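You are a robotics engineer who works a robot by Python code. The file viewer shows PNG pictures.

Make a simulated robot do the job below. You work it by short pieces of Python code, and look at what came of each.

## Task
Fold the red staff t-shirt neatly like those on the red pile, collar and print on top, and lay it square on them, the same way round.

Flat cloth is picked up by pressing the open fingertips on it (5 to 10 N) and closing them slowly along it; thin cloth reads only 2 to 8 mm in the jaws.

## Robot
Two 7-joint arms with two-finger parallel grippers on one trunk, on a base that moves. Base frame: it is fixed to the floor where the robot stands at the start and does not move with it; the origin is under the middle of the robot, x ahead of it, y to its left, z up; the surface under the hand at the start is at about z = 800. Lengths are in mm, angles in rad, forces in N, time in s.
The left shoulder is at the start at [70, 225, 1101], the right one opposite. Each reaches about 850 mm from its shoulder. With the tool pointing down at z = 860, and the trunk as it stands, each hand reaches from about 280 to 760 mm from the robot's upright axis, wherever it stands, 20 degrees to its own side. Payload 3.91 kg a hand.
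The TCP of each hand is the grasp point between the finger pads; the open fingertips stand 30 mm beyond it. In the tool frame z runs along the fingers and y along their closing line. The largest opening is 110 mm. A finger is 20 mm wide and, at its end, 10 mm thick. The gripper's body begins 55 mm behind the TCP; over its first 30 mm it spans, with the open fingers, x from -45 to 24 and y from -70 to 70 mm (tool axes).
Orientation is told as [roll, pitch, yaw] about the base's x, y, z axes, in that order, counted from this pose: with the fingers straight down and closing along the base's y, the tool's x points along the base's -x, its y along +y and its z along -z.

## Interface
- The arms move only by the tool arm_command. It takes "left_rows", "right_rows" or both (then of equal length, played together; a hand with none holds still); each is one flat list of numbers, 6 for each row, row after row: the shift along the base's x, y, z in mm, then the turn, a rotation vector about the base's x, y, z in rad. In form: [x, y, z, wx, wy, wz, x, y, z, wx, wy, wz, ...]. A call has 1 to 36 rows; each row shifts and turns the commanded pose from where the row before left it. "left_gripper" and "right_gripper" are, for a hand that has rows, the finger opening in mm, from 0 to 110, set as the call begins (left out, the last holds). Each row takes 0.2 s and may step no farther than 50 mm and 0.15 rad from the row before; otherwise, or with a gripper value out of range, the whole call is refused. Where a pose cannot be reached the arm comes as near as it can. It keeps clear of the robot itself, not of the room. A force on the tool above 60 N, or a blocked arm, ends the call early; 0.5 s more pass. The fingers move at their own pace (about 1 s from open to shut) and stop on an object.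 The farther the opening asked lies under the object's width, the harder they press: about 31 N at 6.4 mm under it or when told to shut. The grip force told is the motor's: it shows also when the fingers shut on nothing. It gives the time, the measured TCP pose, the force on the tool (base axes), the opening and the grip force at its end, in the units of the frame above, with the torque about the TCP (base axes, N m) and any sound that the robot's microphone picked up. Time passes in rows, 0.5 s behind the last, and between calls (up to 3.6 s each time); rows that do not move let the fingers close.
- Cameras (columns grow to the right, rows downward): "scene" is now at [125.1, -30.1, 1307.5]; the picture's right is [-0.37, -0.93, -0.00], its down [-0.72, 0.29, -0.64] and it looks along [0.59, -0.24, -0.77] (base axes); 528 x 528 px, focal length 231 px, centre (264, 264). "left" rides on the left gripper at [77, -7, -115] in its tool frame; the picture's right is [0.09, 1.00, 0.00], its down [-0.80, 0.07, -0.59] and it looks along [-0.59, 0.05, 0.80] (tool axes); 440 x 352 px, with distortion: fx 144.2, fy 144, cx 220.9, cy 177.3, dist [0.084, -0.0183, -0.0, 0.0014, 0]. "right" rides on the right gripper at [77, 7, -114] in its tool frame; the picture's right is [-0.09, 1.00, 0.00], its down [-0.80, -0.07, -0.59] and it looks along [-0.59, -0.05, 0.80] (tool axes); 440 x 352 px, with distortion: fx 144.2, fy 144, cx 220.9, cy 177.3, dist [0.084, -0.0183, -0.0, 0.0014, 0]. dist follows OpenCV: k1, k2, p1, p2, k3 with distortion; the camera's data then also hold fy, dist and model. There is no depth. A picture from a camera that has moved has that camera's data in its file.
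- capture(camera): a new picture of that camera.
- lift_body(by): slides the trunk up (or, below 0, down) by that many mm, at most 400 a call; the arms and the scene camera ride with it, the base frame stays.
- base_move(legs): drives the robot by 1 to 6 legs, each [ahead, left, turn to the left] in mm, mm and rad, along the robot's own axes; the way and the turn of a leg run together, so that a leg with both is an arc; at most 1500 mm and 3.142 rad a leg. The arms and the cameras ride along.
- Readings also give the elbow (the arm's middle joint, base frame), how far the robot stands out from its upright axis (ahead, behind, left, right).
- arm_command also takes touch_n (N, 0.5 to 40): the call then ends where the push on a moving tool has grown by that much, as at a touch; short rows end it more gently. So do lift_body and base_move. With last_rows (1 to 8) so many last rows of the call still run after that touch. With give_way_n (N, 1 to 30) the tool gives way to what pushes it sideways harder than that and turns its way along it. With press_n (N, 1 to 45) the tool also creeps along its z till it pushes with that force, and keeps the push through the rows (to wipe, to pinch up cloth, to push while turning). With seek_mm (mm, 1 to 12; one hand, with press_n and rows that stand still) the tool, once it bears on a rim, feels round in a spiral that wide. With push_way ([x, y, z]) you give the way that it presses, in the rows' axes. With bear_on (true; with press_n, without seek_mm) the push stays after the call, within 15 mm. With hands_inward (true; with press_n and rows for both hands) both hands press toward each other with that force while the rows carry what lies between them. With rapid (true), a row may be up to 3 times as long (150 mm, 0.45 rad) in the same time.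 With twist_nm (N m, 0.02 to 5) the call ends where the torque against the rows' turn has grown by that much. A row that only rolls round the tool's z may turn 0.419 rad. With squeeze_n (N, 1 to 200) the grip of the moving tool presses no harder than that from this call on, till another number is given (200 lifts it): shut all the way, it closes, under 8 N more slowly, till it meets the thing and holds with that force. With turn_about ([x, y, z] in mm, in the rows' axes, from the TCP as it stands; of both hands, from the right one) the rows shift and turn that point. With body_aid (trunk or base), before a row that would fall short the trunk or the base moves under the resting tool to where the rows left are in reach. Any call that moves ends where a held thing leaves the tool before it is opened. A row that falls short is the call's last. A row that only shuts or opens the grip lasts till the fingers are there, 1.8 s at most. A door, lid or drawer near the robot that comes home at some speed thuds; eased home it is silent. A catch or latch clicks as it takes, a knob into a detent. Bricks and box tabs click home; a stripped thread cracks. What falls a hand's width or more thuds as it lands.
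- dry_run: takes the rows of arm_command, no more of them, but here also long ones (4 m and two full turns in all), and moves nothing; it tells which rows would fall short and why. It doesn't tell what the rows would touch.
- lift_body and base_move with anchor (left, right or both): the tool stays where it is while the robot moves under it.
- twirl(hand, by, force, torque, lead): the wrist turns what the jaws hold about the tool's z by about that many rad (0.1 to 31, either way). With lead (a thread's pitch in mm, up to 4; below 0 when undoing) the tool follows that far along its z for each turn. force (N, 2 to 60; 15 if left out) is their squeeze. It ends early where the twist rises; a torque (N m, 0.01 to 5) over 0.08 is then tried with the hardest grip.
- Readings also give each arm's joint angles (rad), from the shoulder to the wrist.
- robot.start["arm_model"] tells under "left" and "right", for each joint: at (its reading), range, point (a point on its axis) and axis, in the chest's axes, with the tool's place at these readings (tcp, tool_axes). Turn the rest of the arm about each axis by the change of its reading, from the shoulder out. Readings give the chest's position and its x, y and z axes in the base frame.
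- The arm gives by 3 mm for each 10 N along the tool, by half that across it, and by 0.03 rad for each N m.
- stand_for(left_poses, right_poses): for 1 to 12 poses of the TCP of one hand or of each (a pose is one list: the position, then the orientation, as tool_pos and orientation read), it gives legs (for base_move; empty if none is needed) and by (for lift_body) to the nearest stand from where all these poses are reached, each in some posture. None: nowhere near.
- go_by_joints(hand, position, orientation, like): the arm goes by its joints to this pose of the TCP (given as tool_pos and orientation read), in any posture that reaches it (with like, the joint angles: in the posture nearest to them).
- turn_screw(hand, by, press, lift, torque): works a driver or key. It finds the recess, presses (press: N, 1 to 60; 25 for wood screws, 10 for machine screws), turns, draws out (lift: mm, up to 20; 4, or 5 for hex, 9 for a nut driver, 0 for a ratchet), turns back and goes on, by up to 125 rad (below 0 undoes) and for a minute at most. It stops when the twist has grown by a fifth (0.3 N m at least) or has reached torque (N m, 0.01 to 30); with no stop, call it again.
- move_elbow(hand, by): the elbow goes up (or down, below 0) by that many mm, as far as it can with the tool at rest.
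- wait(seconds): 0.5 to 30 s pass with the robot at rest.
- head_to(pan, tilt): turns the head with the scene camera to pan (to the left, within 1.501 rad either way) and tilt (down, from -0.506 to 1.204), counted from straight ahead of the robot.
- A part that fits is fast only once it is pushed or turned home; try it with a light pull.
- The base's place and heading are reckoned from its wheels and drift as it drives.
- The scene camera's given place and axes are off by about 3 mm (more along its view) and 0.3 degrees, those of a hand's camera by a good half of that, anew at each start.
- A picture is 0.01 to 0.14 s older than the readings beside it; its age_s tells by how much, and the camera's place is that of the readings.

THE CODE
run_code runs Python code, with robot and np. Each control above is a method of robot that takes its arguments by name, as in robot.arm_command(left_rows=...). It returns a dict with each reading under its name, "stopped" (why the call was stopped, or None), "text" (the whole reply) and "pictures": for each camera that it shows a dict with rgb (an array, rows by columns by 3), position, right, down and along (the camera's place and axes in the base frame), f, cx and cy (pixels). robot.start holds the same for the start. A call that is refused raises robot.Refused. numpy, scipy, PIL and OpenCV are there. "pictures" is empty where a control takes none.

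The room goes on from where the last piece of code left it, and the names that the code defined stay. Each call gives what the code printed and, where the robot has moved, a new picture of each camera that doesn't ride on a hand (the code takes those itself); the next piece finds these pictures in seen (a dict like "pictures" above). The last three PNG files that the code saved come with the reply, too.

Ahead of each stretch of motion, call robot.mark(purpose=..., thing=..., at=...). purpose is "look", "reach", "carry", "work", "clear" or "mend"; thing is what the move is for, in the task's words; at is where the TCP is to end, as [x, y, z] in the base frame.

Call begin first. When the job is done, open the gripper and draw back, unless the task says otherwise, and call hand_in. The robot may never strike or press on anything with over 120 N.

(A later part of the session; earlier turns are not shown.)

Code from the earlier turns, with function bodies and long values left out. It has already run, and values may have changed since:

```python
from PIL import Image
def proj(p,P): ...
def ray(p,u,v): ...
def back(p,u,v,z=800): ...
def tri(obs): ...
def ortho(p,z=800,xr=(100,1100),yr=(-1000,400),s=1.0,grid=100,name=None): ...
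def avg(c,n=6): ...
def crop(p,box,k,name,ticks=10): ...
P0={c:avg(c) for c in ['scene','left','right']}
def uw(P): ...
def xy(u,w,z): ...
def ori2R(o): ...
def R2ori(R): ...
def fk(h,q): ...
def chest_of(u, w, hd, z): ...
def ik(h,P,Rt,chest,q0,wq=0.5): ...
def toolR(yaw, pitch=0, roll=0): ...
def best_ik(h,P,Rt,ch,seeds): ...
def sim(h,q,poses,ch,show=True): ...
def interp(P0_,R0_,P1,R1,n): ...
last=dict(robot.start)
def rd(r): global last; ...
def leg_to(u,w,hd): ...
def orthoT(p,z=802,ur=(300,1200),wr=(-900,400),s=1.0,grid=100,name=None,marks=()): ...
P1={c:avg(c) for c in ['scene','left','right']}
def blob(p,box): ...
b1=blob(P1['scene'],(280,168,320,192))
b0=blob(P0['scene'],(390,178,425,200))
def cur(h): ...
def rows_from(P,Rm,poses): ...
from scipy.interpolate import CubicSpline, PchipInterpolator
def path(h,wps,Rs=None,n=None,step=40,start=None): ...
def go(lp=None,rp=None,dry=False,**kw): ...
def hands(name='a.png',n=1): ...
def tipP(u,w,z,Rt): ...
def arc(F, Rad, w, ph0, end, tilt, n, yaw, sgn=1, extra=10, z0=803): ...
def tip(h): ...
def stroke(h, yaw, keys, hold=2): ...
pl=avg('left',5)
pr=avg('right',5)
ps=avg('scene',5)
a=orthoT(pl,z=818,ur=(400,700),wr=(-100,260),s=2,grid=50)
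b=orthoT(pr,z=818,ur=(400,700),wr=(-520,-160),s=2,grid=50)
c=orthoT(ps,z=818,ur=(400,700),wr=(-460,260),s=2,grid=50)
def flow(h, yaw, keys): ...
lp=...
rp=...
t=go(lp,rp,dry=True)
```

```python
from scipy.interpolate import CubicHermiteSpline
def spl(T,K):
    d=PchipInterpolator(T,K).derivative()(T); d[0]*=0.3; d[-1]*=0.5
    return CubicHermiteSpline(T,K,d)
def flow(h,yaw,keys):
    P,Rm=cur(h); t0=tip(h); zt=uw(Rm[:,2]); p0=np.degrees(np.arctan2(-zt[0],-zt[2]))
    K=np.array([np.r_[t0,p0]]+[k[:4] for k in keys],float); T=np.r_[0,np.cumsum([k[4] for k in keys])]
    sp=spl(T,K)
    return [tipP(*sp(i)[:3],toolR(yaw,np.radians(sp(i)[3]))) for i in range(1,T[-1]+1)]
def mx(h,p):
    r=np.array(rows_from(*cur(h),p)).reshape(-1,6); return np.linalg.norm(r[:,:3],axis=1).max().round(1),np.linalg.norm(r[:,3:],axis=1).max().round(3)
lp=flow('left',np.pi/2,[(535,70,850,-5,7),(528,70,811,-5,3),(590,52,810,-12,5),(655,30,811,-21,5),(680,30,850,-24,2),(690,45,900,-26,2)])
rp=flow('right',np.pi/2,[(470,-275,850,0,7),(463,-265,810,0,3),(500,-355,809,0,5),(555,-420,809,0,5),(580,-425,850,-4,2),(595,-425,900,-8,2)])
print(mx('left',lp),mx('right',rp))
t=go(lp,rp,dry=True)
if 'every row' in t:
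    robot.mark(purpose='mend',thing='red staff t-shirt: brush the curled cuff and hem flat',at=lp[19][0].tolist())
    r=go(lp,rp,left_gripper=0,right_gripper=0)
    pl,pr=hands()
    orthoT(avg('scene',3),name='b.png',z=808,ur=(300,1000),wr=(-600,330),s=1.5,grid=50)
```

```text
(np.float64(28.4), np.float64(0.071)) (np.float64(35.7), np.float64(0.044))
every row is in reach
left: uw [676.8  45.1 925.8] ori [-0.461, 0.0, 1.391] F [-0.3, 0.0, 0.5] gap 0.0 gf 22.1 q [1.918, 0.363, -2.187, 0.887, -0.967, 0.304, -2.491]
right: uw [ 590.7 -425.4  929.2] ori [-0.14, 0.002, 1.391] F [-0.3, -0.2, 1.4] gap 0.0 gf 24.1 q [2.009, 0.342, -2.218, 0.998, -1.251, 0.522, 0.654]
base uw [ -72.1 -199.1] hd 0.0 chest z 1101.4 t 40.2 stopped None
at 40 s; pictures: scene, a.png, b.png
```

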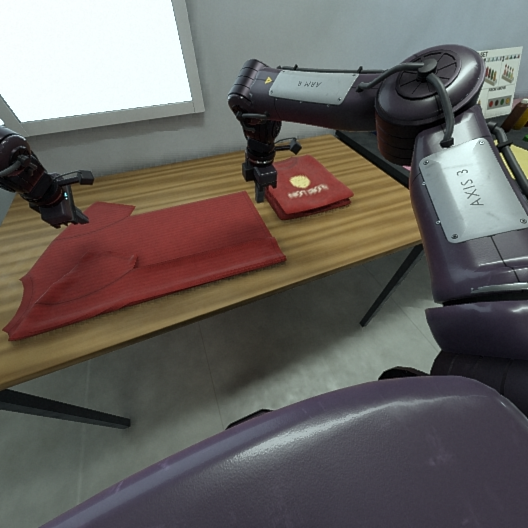

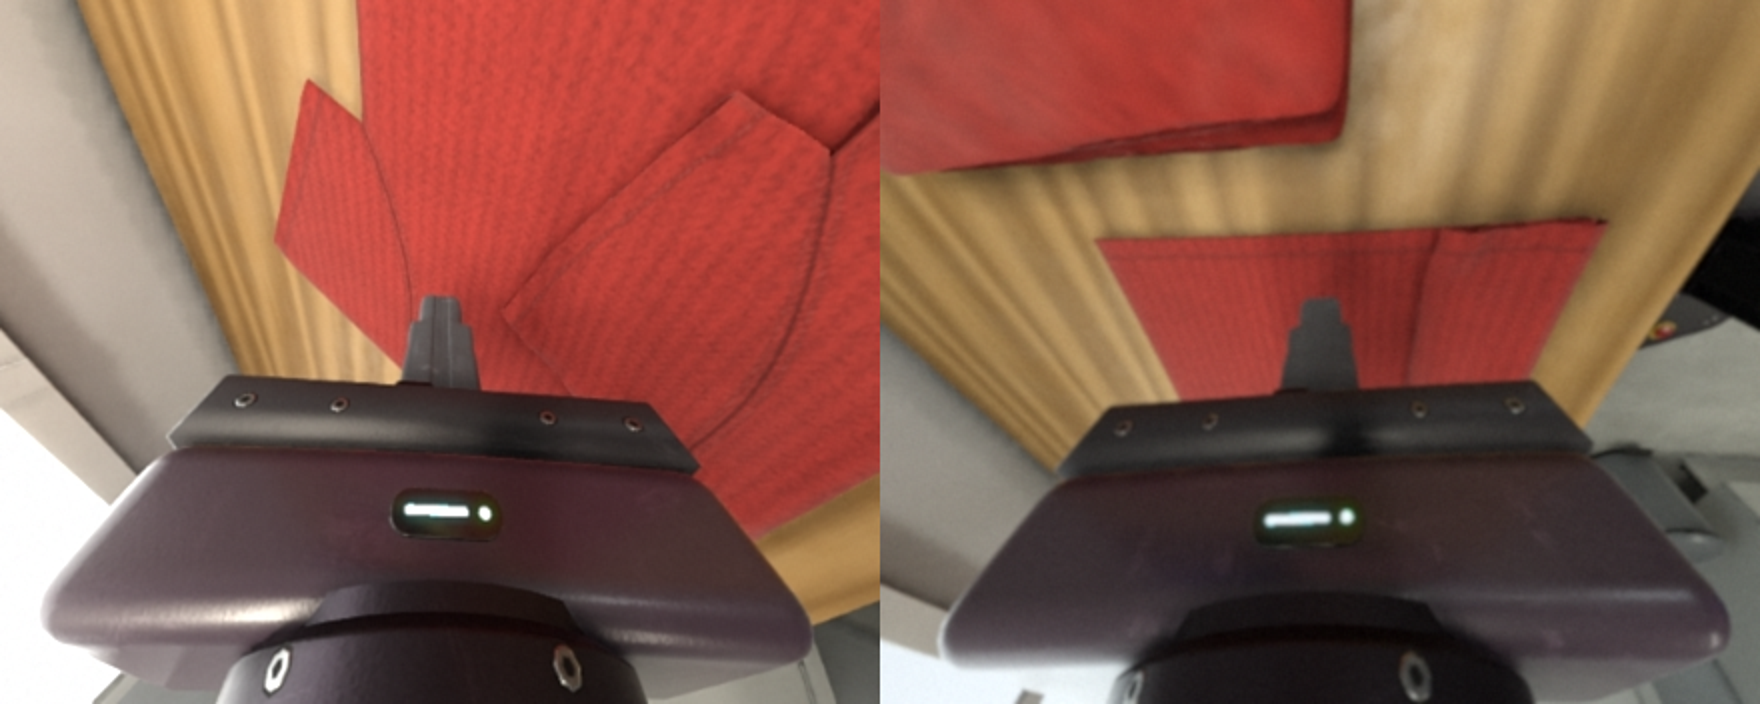

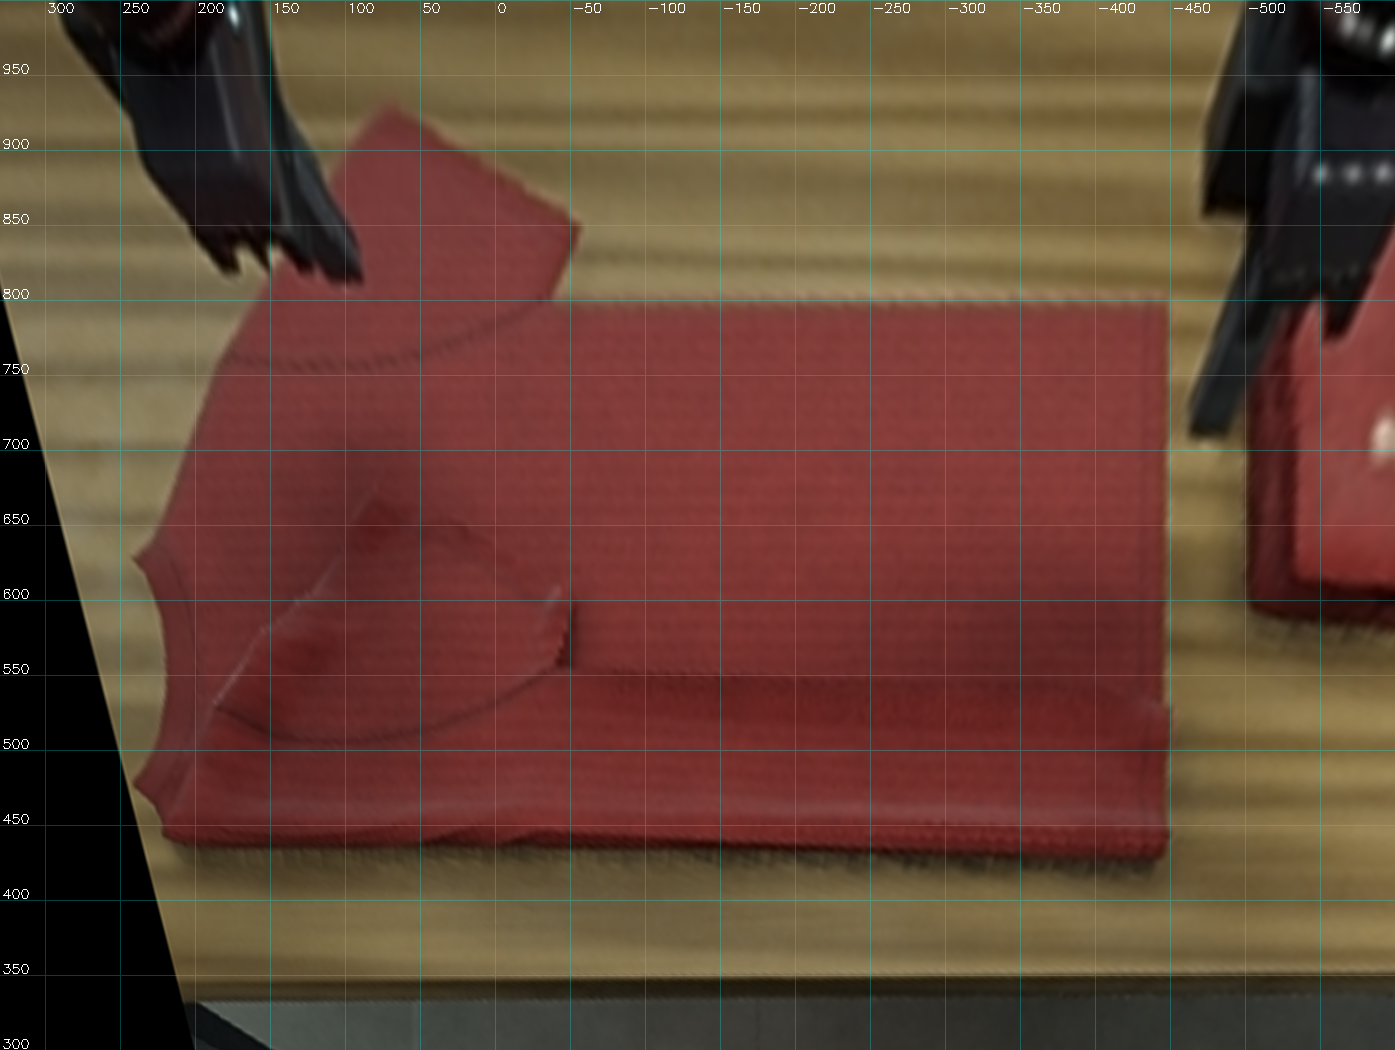

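```python
print('far tip',uw(back(pl,137,120,802)),'low',uw(back(pl,154,39.5,802)),'pit',uw(back(pl,181,61,802)))
print('far hem',uw(back(pr,108,119.5,802)),'flap corner',uw(back(pr,279,115,806)),'fold',uw(back(pr,363,110.5,810)))
print('near sleeve tip',uw(back(pl,251.5,157,806)),uw(back(pl,368,46,808)),uw(back(pl,416,76,806)))
qL=np.array(last['left_joint angles']);qR=np.array(last['right_joint angles'])
ch=chest_of(245,-190,0,1101)
def chk(h,q,keys,yaw,ch):
    for k in keys:
        P,Rt=tipP(*k[:3],toolR(yaw,np.radians(k[3])))
        q,e,pts=ik(h,P,Rt,ch,q,1.0); q,e,pts=ik(h,P,Rt,ch,q,0.5)
        print(h,k,'e%.1f'%e,q,uw(pts[3]).round())
chk('left',qL,[(895,80,802,0),(850,80,920,0),(734,80,970,0),(640,80,920,-5),(588,80,825,-5),(550,60,810,5),(490,50,810,20)],np.pi/2,ch)
chk('right',qR,[(774,-422,802,0),(727,-422,860,-10),(693,-422,828,-22),(650,-422,810,-10),(600,-422,810,0)],np.pi/2,ch)
```

```text
far tip [946.04  80.28 802.  ] low [860.45 -51.86 802.  ] pit [813.26 -31.79 802.  ]
far hem [ 806.34 -445.29  802.  ] flap corner [ 521.99 -440.66  806.  ] fold [ 423.57 -438.69  810.  ]
near sleeve tip [673.44  83.7  806.  ] [596.07 -53.94 808.  ] [550.36 -35.27 806.  ]
left (895, 80, 802, 0) e0.0 [ 1.8   0.29 -2.34  0.78 -1.19  0.65 -2.61] [ 604.  107. 1154.]
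left (850, 80, 920, 0) e0.0 [ 2.1   0.43 -2.28  1.1  -1.39  0.63 -2.59] [ 563.  148. 1231.]
left (734, 80, 970, 0) e0.0 [ 2.43  0.73 -2.27  1.7  -1.45  0.59 -2.36] [ 478.  224. 1271.]
left (640, 80, 920, -5) e0.0 [ 2.54  1.07 -2.27  2.22 -1.42  0.37 -2.11] [ 416.  291. 1224.]
left (588, 80, 825, -5) e0.0 [ 2.4   1.22 -2.41  2.41 -1.31  0.06 -2.04] [ 405.  312. 1177.]
left (550, 60, 810, 5) e0.0 [ 2.31  1.1  -2.39  2.41 -1.28  0.19 -1.95] [ 436.  296. 1191.]
left (490, 50, 810, 20) e0.0 [ 2.25  1.02 -2.38  2.41 -1.3   0.41 -1.9 ] [ 456.  284. 1196.]
right (774, -422, 802, 0) e0.0 [ 1.97  0.64 -2.2   1.58 -1.18  0.32  0.9 ] [ 551. -582. 1189.]
right (727, -422, 860, -10) e0.0 [ 2.16  0.88 -2.15  1.99 -1.24  0.14  1.06] [ 492. -635. 1208.]
right (693, -422, 828, -22) e0.0 [ 2.14  1.05 -2.21  2.28 -1.14 -0.23  1.14] [ 459. -668. 1180.]
right (650, -422, 810, -10) e0.0 [ 2.12  1.02 -2.21  2.26 -1.2  -0.04  1.17] [ 468. -662. 1182.]
right (600, -422, 810, 0) e0.0 [ 2.14  1.02 -2.21  2.3  -1.28  0.12  1.2 ] [ 466. -663. 1184.]
at 40 s; pictures: none, as the robot has not moved
```

```python
robot.mark(purpose='reach',thing='red staff t-shirt (far sleeve and hem corner)',at=xy(898,80,832).tolist())
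r=rd(robot.base_move(legs=[leg_to(253,-190,0)]))
robot.mark(purpose='look',thing='red staff t-shirt',at=last['left_tool_pos'])
r=rd(robot.head_to(pan=0.0,tilt=1.0))
pl,pr=hands()
orthoT(avg('scene',3),name='b.png',z=803,ur=(350,1100),wr=(-850,330),s=1.2,grid=50)
```

```text
left: uw [999.2  52.  927.9] ori [-0.462, 0.0, 1.389] F [0.2, -0.5, -0.3] gap 0.0 gf 22.4 q [1.922, 0.367, -2.185, 0.894, -0.969, 0.302, -2.489]
right: uw [ 912.  -418.3  930.5] ori [-0.141, 0.002, 1.387] F [0.2, -0.1, -0.4] gap 0.0 gf 23.6 q [2.011, 0.346, -2.217, 1.004, -1.251, 0.52, 0.656]
base uw [ 252.3 -192.9] hd 0.1 chest z 1101.5 t 43.2 stopped None
left: uw [1000.3   52.2  927.1] ori [-0.461, 0.0, 1.389] F [0.2, 0.6, -0.2] gap 0.0 gf 21.7 q [1.92, 0.363, -2.185, 0.888, -0.969, 0.304, -2.489]
right: uw [ 913.  -417.7  929.9] ori [-0.14, 0.002, 1.389] F [-0.1, -0.6, 0.0] gap 0.0 gf 23.9 q [2.011, 0.342, -2.218, 1.0, -1.251, 0.52, 0.656]
base uw [ 252.3 -192.9] hd 0.1 chest z 1101.4 t 44.5 stopped None
at 44 s; pictures: scene, a.png, b.png
```

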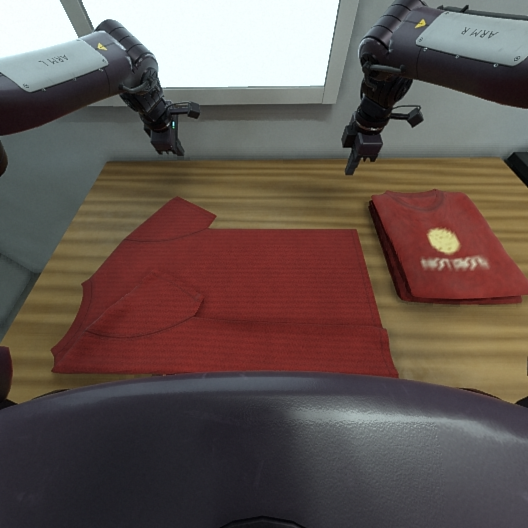

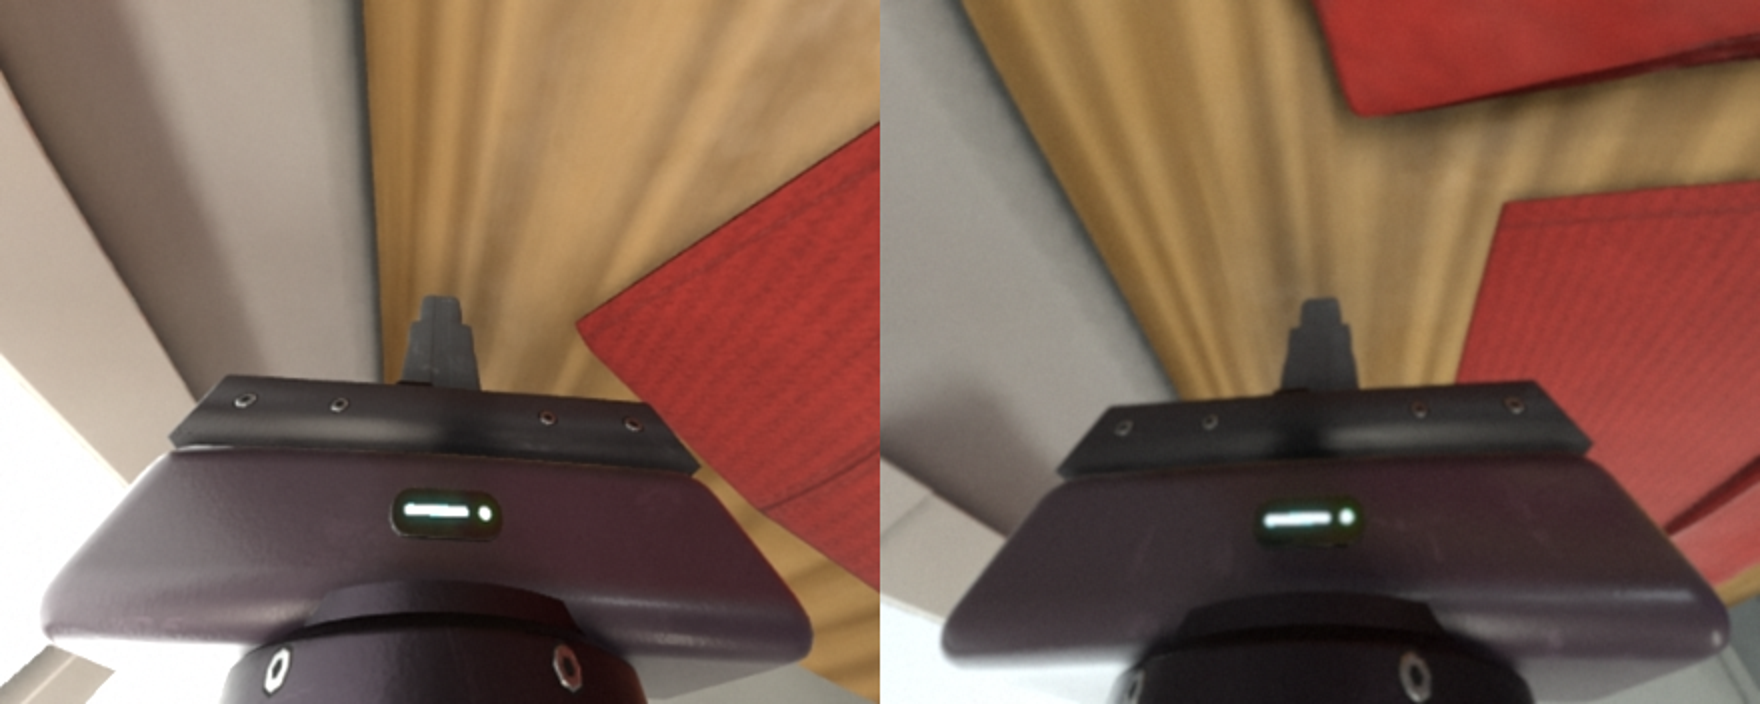

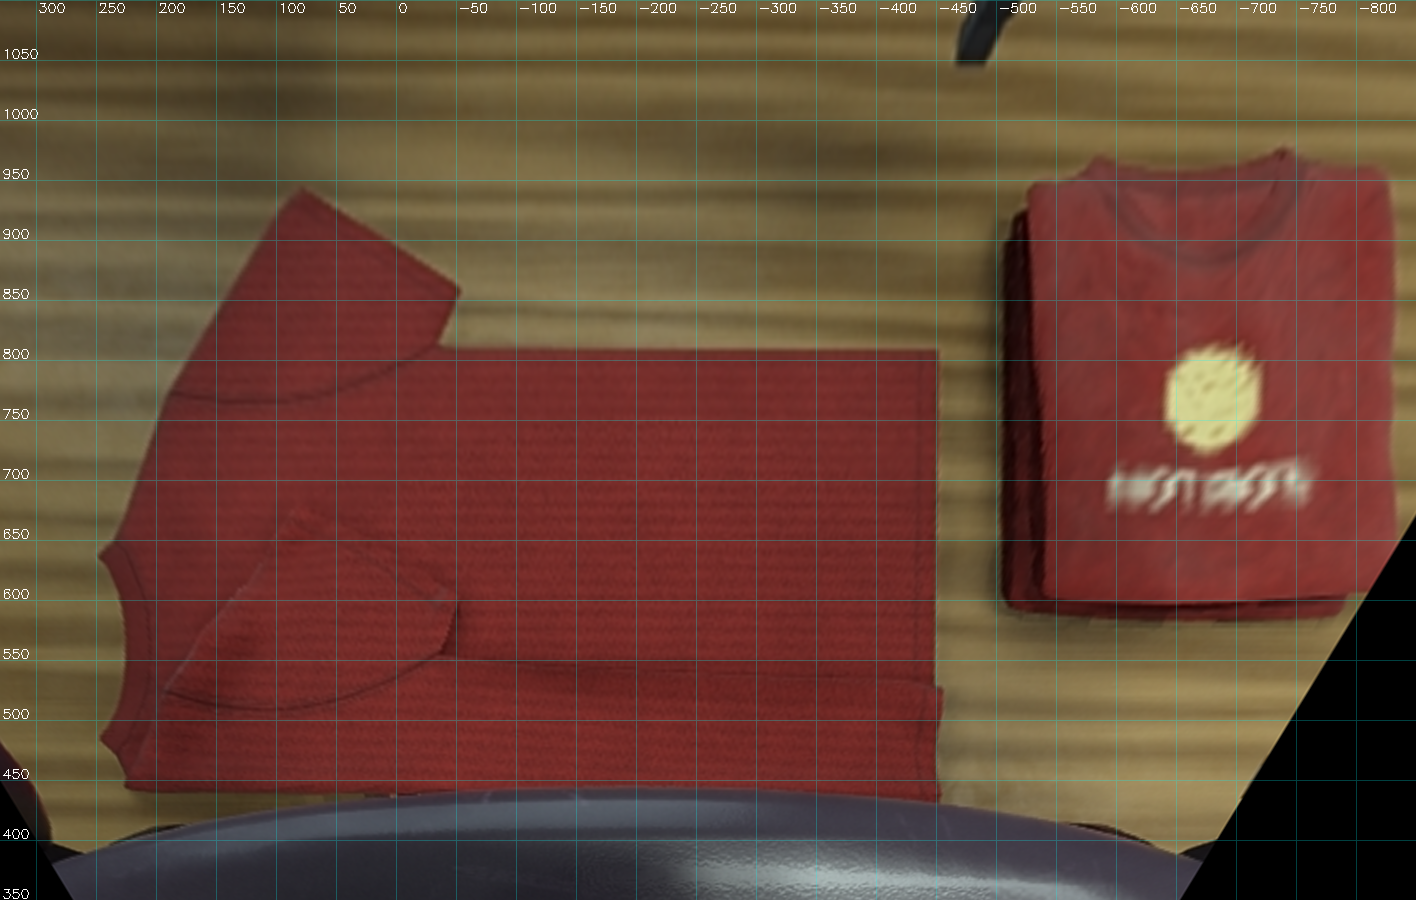

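```python
PS2=avg('scene',5)
tipF=uw(back(pl,288,162,802)); hemF=uw(back(pr,312,101.5,802)); print(tipF,hemF)
b3=blob(PS2,(420,222,470,260)); X,e=tri([(PS2,*b3[0]),(P1['scene'],*b1[0]),(P0['scene'],*b0[0])]);print('logo',uw(X),e)
gl=(tipF[0]-44,tipF[1]+1); gr=(hemF[0]-33,hemF[1]+21); print(gl,gr)
lp=flow('left',np.pi/2,[(gl[0]+8,gl[1],845,-4,6),(gl[0],gl[1],808,0,4)])
rp=flow('right',np.pi/2,[(gr[0]+8,gr[1],845,-1,6),(gr[0],gr[1],808,0,4)])
print(mx('left',lp),mx('right',rp))
t=go(lp,rp,dry=True)
if 'every row' in t:
    robot.mark(purpose='reach',thing='red staff t-shirt (far sleeve and hem corner)',at=xy(*gl,832).tolist())
    r=go(lp,rp,left_gripper=40,right_gripper=40)
    rows=[0,0,-3,0,0,0]+[0]*6*4
    r=rd(robot.arm_command(left_rows=rows,right_rows=rows,press_n=7))
    pl,pr=hands()
```

```text
[940.7   84.54 802.  ] [ 804.04 -445.09  802.  ]
logo [ 737.73 -645.37  838.34] [array([0.55, 0.4 ]), array([ 0.16, -0.51]), array([-0.73,  0.3 ])]
(np.float64(896.6972384383253), np.float64(85.54480088013553)) (np.float64(771.0350703519543), np.float64(-424.08905053344205))
(np.float64(24.8), np.float64(0.082)) (np.float64(31.6), np.float64(0.026))
every row is in reach
left: uw [896.7  85.1 837.8] ori [0.0, 0.003, 1.391] F [0.0, -0.5, 0.4] gap 40.1 gf 0.1 q [1.833, 0.358, -2.297, 0.871, -1.216, 0.588, -2.611]
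right: uw [ 771.4 -423.7  838.5] ori [-0.002, 0.0, 1.389] F [-0.9, -0.1, 0.4] gap 40.1 gf 0.1 q [1.979, 0.696, -2.15, 1.651, -1.234, 0.279, 0.916]
base uw [ 252.3 -192.9] hd 0.1 chest z 1101.4 t 47.5 stopped None
left: uw [896.5  85.5 832.3] ori [-0.002, 0.005, 1.393] F [0.1, -0.6, 7.6] gap 40.1 gf 0.0 q [1.819, 0.354, -2.299, 0.86, -1.204, 0.588, -2.609]
right: uw [ 771.3 -423.9  832.6] ori [-0.002, -0.002, 1.389] F [-1.5, 0.3, 7.2] gap 40.1 gf 0.1 q [1.962, 0.693, -2.152, 1.641, -1.223, 0.272, 0.913]
base uw [ 252.3 -192.9] hd 0.1 chest z 1101.5 t 48.7 stopped None
at 49 s; pictures: scene, a.png
```

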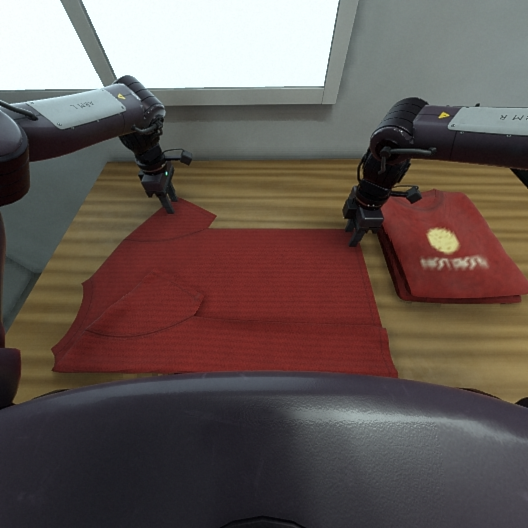

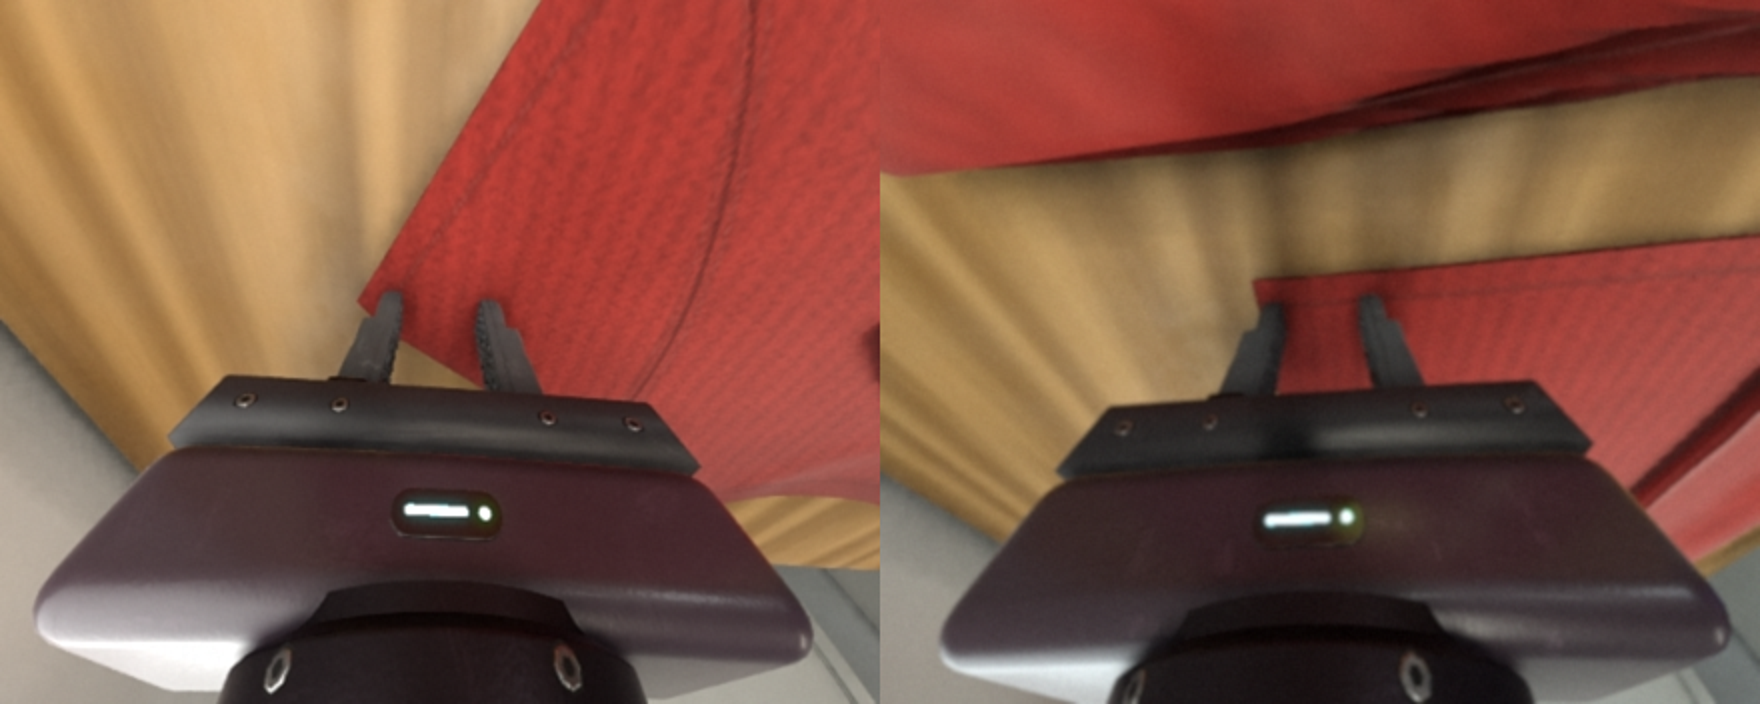

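```python
rows=[0.]*6*6
r=rd(robot.arm_command(left_rows=rows,right_rows=rows,press_n=7,left_gripper=0,right_gripper=0))
pl,pr=hands()
orthoT(avg('scene',3),name='b.png',z=803,ur=(400,1000),wr=(-600,330),s=1.5,grid=50)
```

```text
left: uw [896.1  85.2 832.4] ori [-0.003, 0.0, 1.391] F [0.2, -0.7, 6.0] gap 3.4 gf 31.1 q [1.82, 0.356, -2.297, 0.869, -1.204, 0.579, -2.606]
right: uw [ 771.5 -423.5  832.9] ori [-0.002, -0.002, 1.391] F [-2.0, 0.3, 6.8] gap 4.6 gf 31.1 q [1.962, 0.693, -2.15, 1.639, -1.225, 0.272, 0.909]
base uw [ 252.3 -192.9] hd 0.1 chest z 1101.4 t 51.9 stopped None
at 52 s; pictures: scene, a.png, b.png
```

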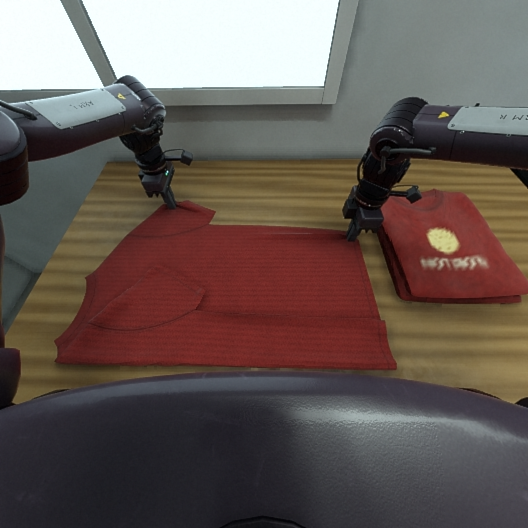

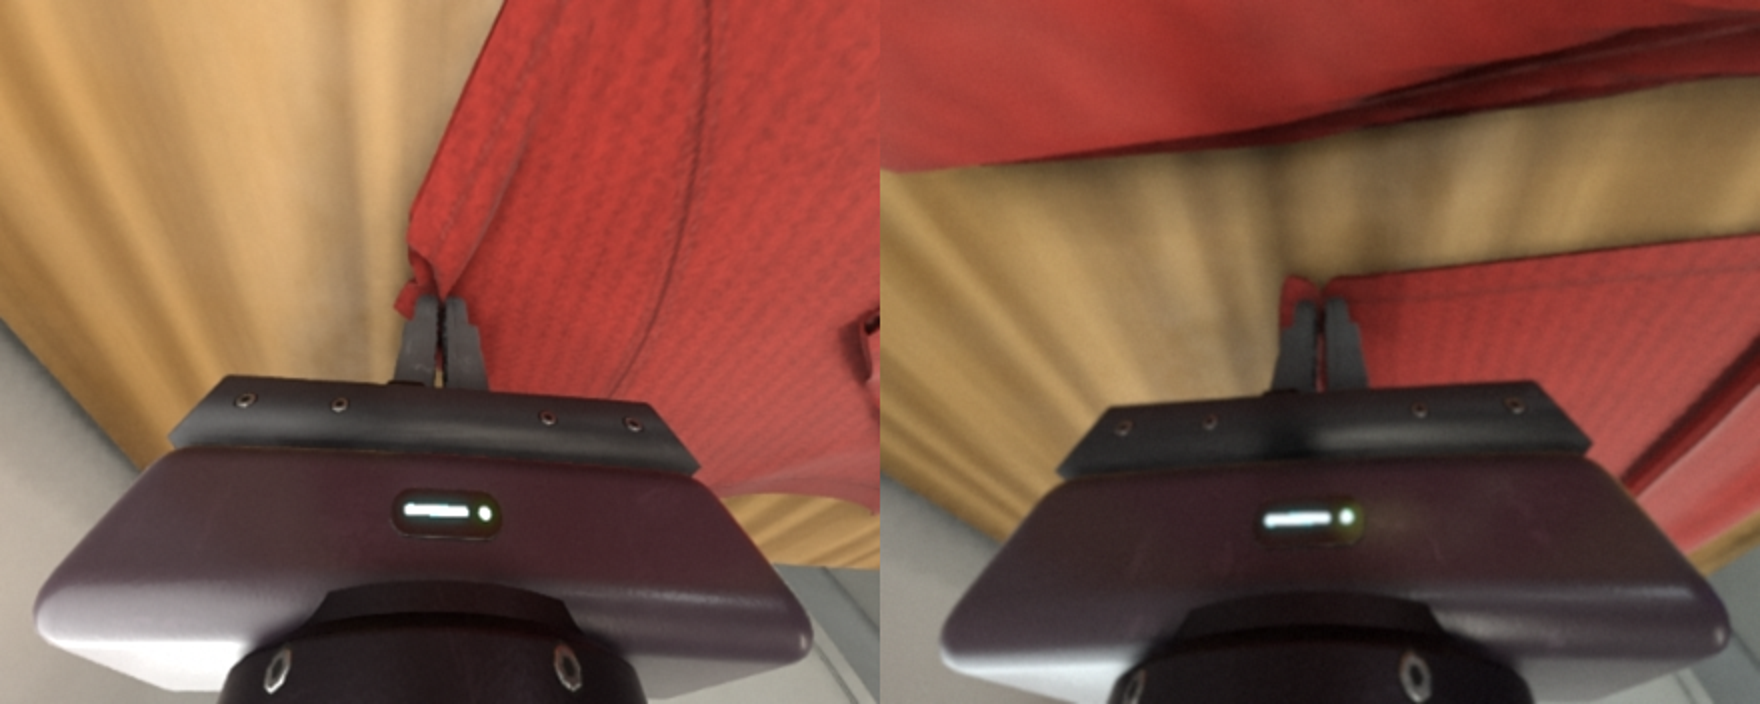

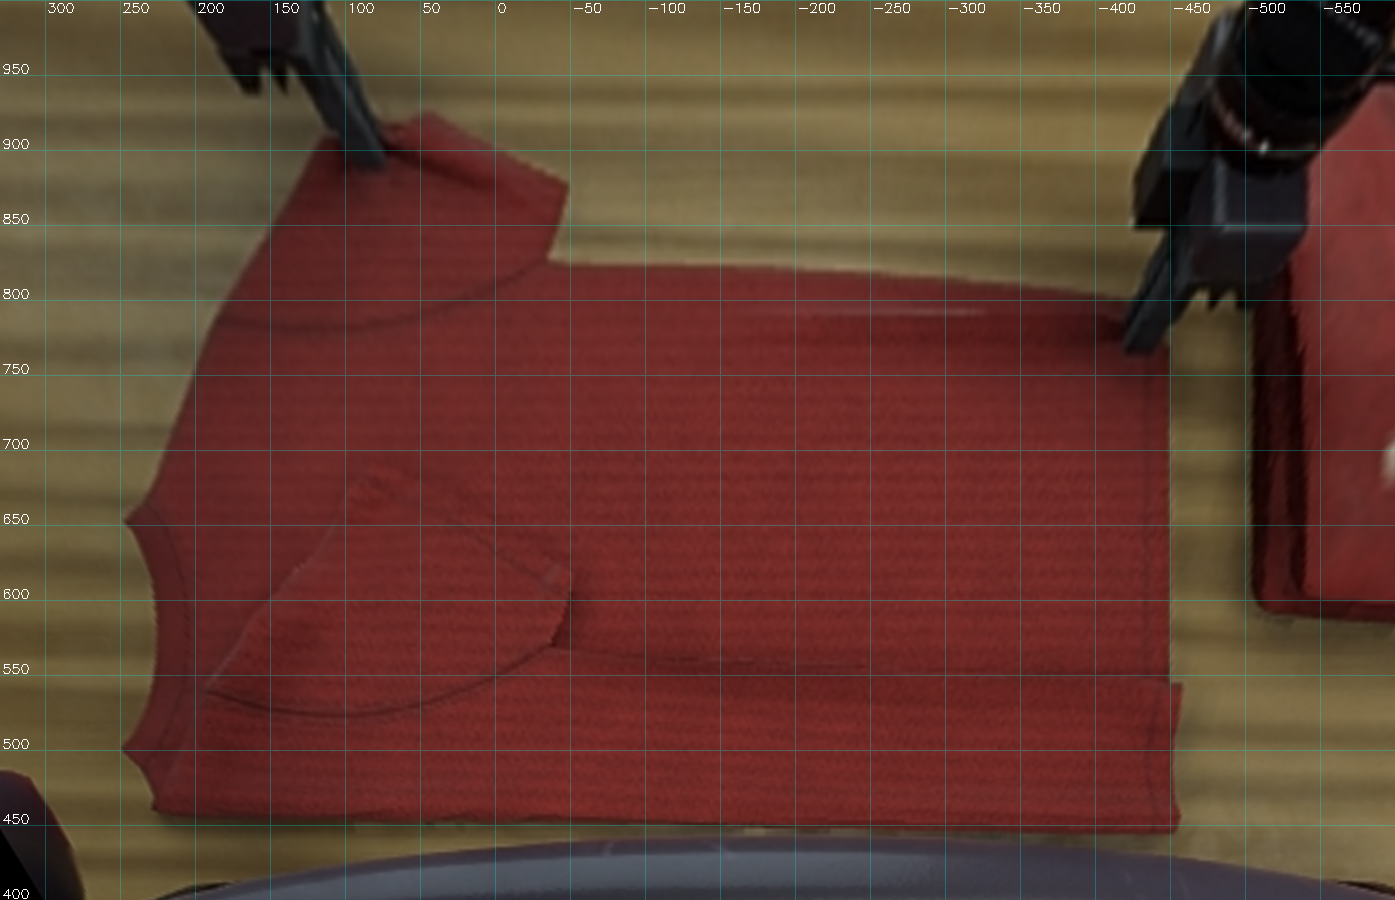

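```python
lp=arc(731,165,85.3,0.0,(151,27),np.radians(5),18,np.pi/2,sgn=-1,extra=4)
rp=arc(722,49.5,-423.5,0.0,(39,26),np.radians(24),18,np.pi/2,sgn=-1,extra=10)
print(mx('left',lp),mx('right',rp))
for a,b in list(zip(lp,rp))[::3]: print(uw(a[0]+30*a[1][:,2]).round(),uw(b[0]+30*b[1][:,2]).round())
t=go(lp,rp,dry=True)
if 'every row' in t:
    robot.mark(purpose='work',thing='red staff t-shirt: fold the far side over',at=lp[-1][0].tolist())
    r=go(lp,rp)
    pl,pr=hands()
    orthoT(avg('scene',3),name='b.png',z=810,ur=(400,900),wr=(-600,330),s=1.5,grid=50)
    a=orthoT(pl,z=810,ur=(450,800),wr=(-100,260),s=2,grid=50); b=orthoT(pr,z=810,ur=(450,800),wr=(-520,-160),s=2,grid=50)
    Image.fromarray(np.hstack([a,b])).save('c.png')
```

```text
(np.float64(32.9), np.float64(0.006)) (np.float64(10.7), np.float64(0.028))
[895.  85. 821.] [ 771. -423.  808.]
[873.  85. 889.] [ 769. -423.  827.]
[808.  85. 951.] [ 756. -423.  849.]
[713.  85. 967.] [ 729. -423.  861.]
[631.  85. 928.] [ 703. -423.  852.]
[589.  85. 866.] [ 688. -423.  837.]
every row is in reach
left: uw [578.4  85.8 857.5] ori [-0.084, 0.0, 1.396] F [-0.1, 0.1, -0.3] gap 3.2 gf 31.2 q [2.471, 1.299, -2.447, 2.464, -1.365, 0.061, -2.054]
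right: uw [ 670.9 -423.   854.4] ori [-0.414, 0.005, 1.395] F [-1.6, 0.2, 2.5] gap 4.6 gf 31.6 q [2.112, 1.115, -2.171, 2.365, -1.18, -0.302, 1.171]
base uw [ 252.3 -192.9] hd 0.1 chest z 1101.7 t 56.7 stopped None
at 57 s; pictures: scene, a.png, b.png, c.png
```

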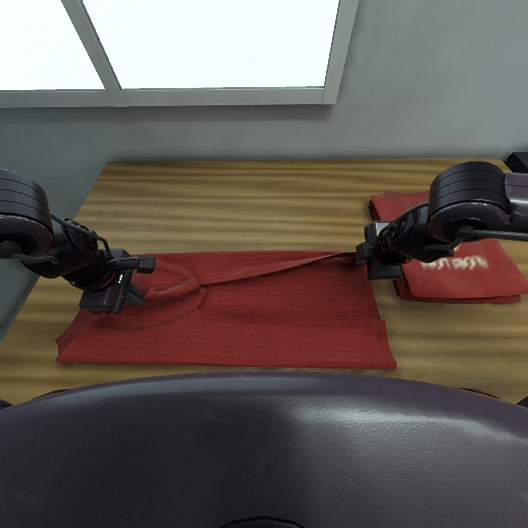

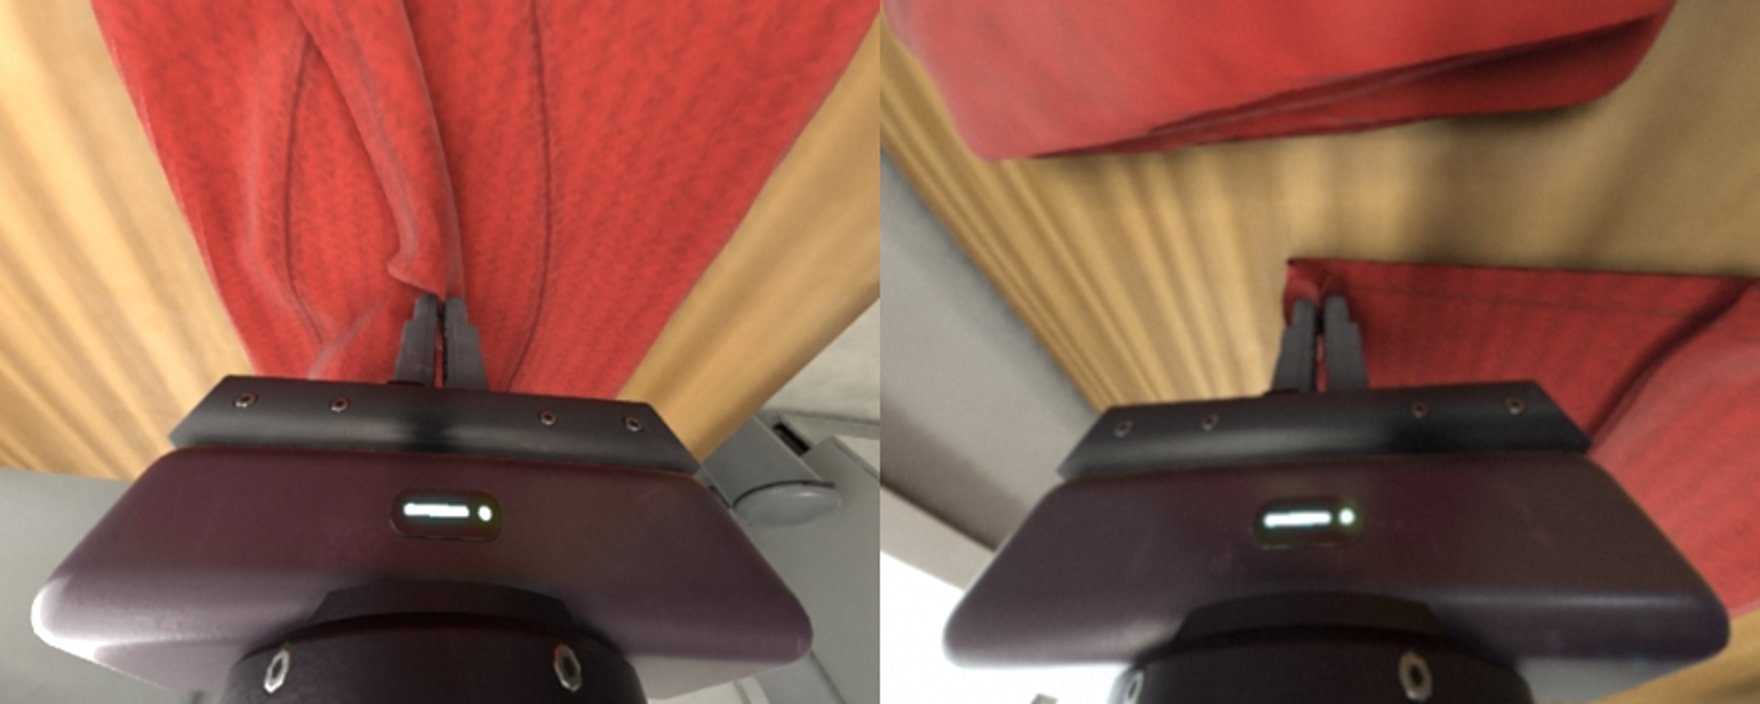

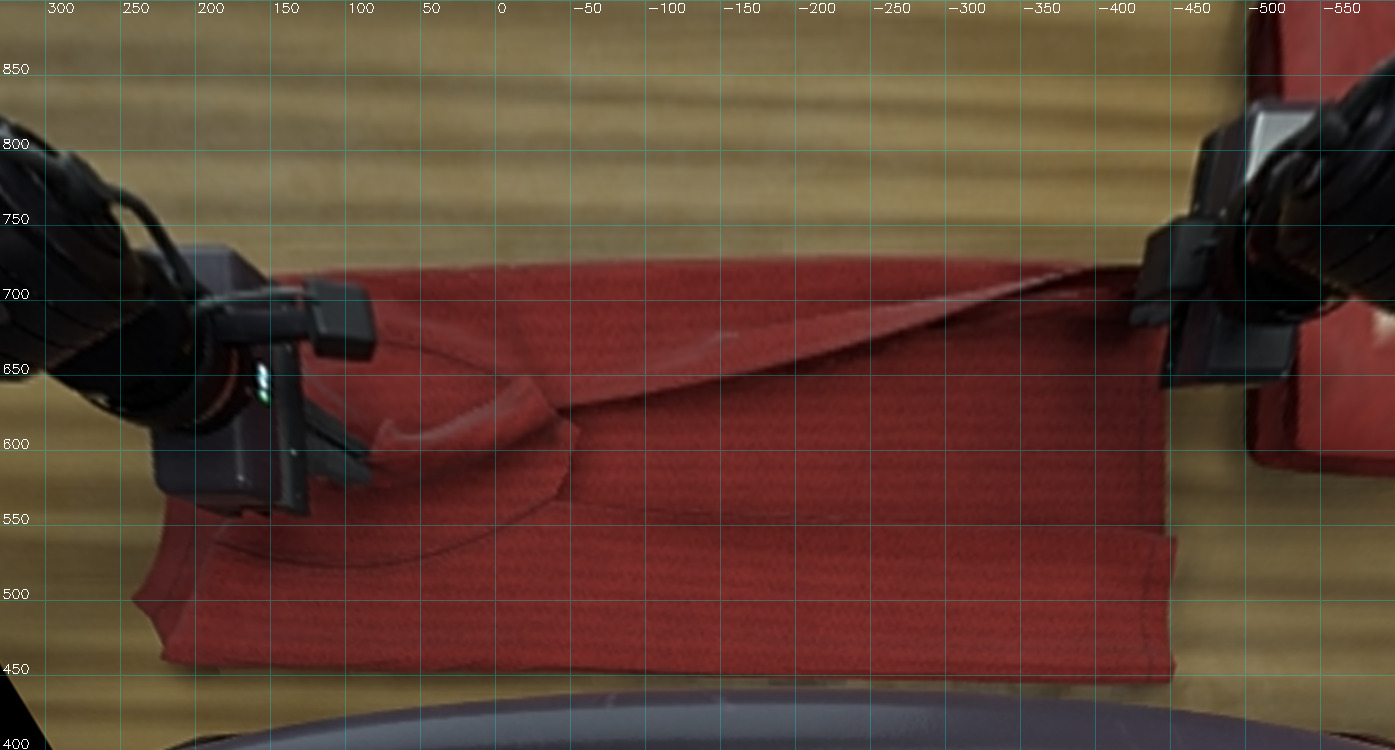

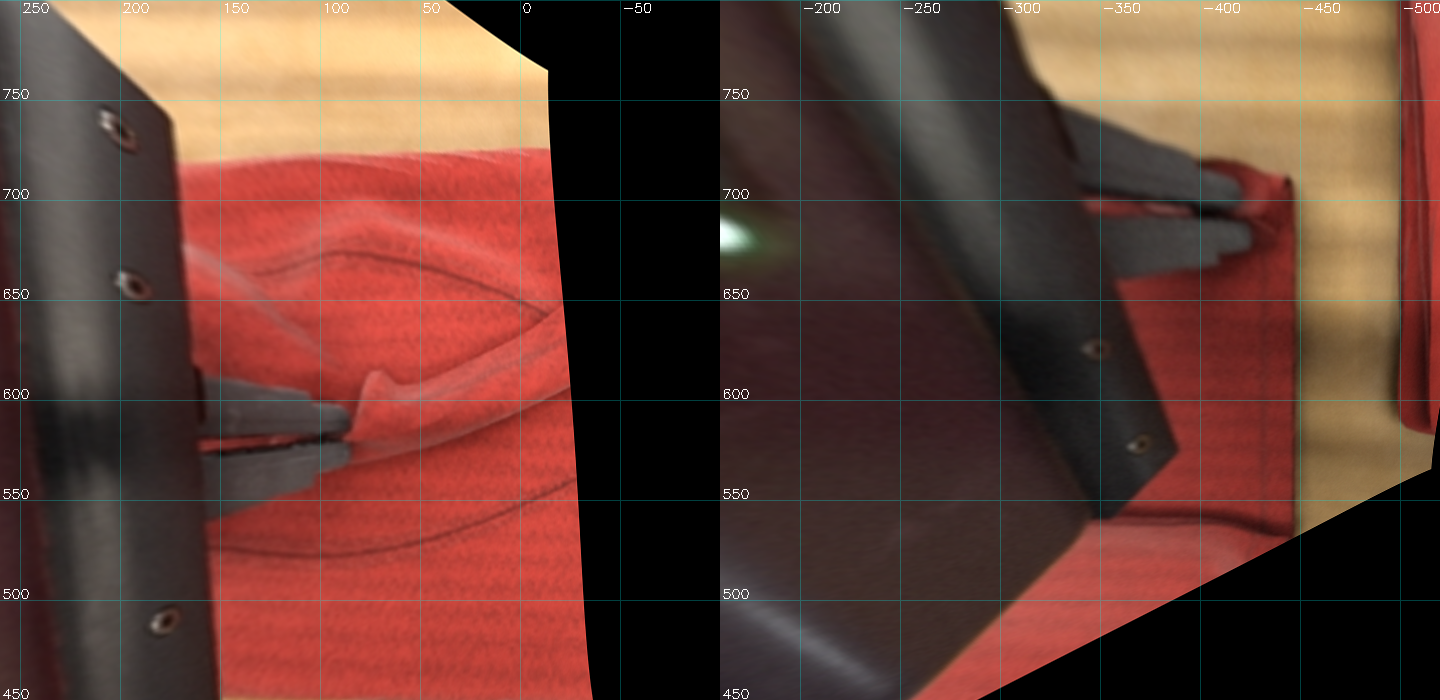

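```python
def hold(h,n): return [cur(h)]*n
lp=hold('left',2)+flow('left',np.pi/2,[(565,80,816,2,3),(530,62,816,11,4),(487,48,819,20,4),(478,45,850,22,2),(480,40,900,20,2)])
rp=hold('right',2)+flow('right',np.pi/2,[(668,-420,816,-12,3),(635,-405,811,-2,4),(595,-380,812,6,4),(585,-375,850,6,2),(585,-375,900,4,2)])
print(mx('left',lp),mx('right',rp))
t=go(lp,rp,dry=True)
if 'every row' in t:
    robot.mark(purpose='clear',thing='red staff t-shirt: let go of the far side and unroll its edge',at=lp[-1][0].tolist())
    r=go(lp,rp,left_gripper=22,right_gripper=22)
    pl,pr=hands()
    orthoT(avg('scene',3),name='b.png',z=810,ur=(400,900),wr=(-600,330),s=1.5,grid=50)
```

```text
(np.float64(26.3), np.float64(0.046)) (np.float64(26.9), np.float64(0.081))
left hand would fall short: row 17 (row 17: joint 4, 5 at its end (1 is at the shoulder); short by 12.0 mm and 0.017 rad; the last pose is in reach with the trunk moved by -50.0 mm; with body_aid the robot looks for a place from which the rows are in reach)
at 57 s; pictures: scene
```

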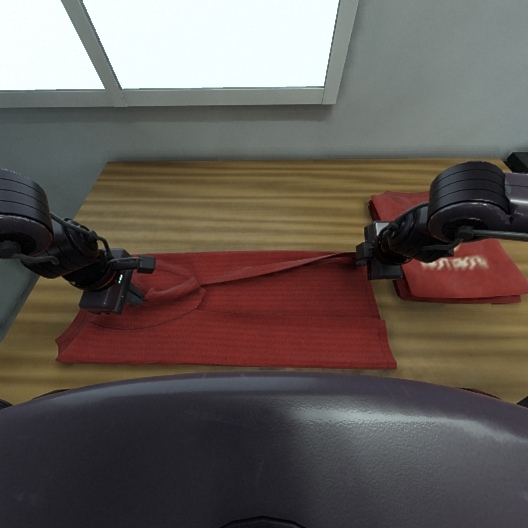

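```python
lp=hold('left',2)+flow('left',np.pi/2,[(565,80,816,2,3),(530,62,816,11,4),(487,48,819,20,4),(487,40,850,22,2),(525,10,900,16,2)])
print(mx('left',lp),mx('right',rp))
t=go(lp,rp,dry=True)
if 'every row' in t:
    robot.mark(purpose='clear',thing='red staff t-shirt: let go of the far side and unroll its edge',at=lp[-1][0].tolist())
    r=go(lp,rp,left_gripper=22,right_gripper=22)
    pl,pr=hands()
    orthoT(avg('scene',3),name='b.png',z=810,ur=(400,900),wr=(-600,330),s=1.5,grid=50)
```

```text
(np.float64(35.9), np.float64(0.063)) (np.float64(26.9), np.float64(0.081))
every row is in reach
left: uw [533.7  10.3 928.5] ori [0.283, 0.0, 1.387] F [-0.4, -0.9, -1.2] gap 22.2 gf 0.1 q [2.428, 0.922, -2.15, 2.414, -1.361, 0.702, -1.775]
right: uw [ 587.4 -374.9  928.9] ori [0.068, -0.002, 1.391] F [-0.4, 1.2, -0.2] gap 22.4 gf 0.1 q [2.405, 0.86, -2.114, 2.36, -1.3, 0.513, 1.414]
base uw [ 252.3 -192.9] hd 0.1 chest z 1101.5 t 61.1 stopped None
at 61 s; pictures: scene, a.png, b.png
```

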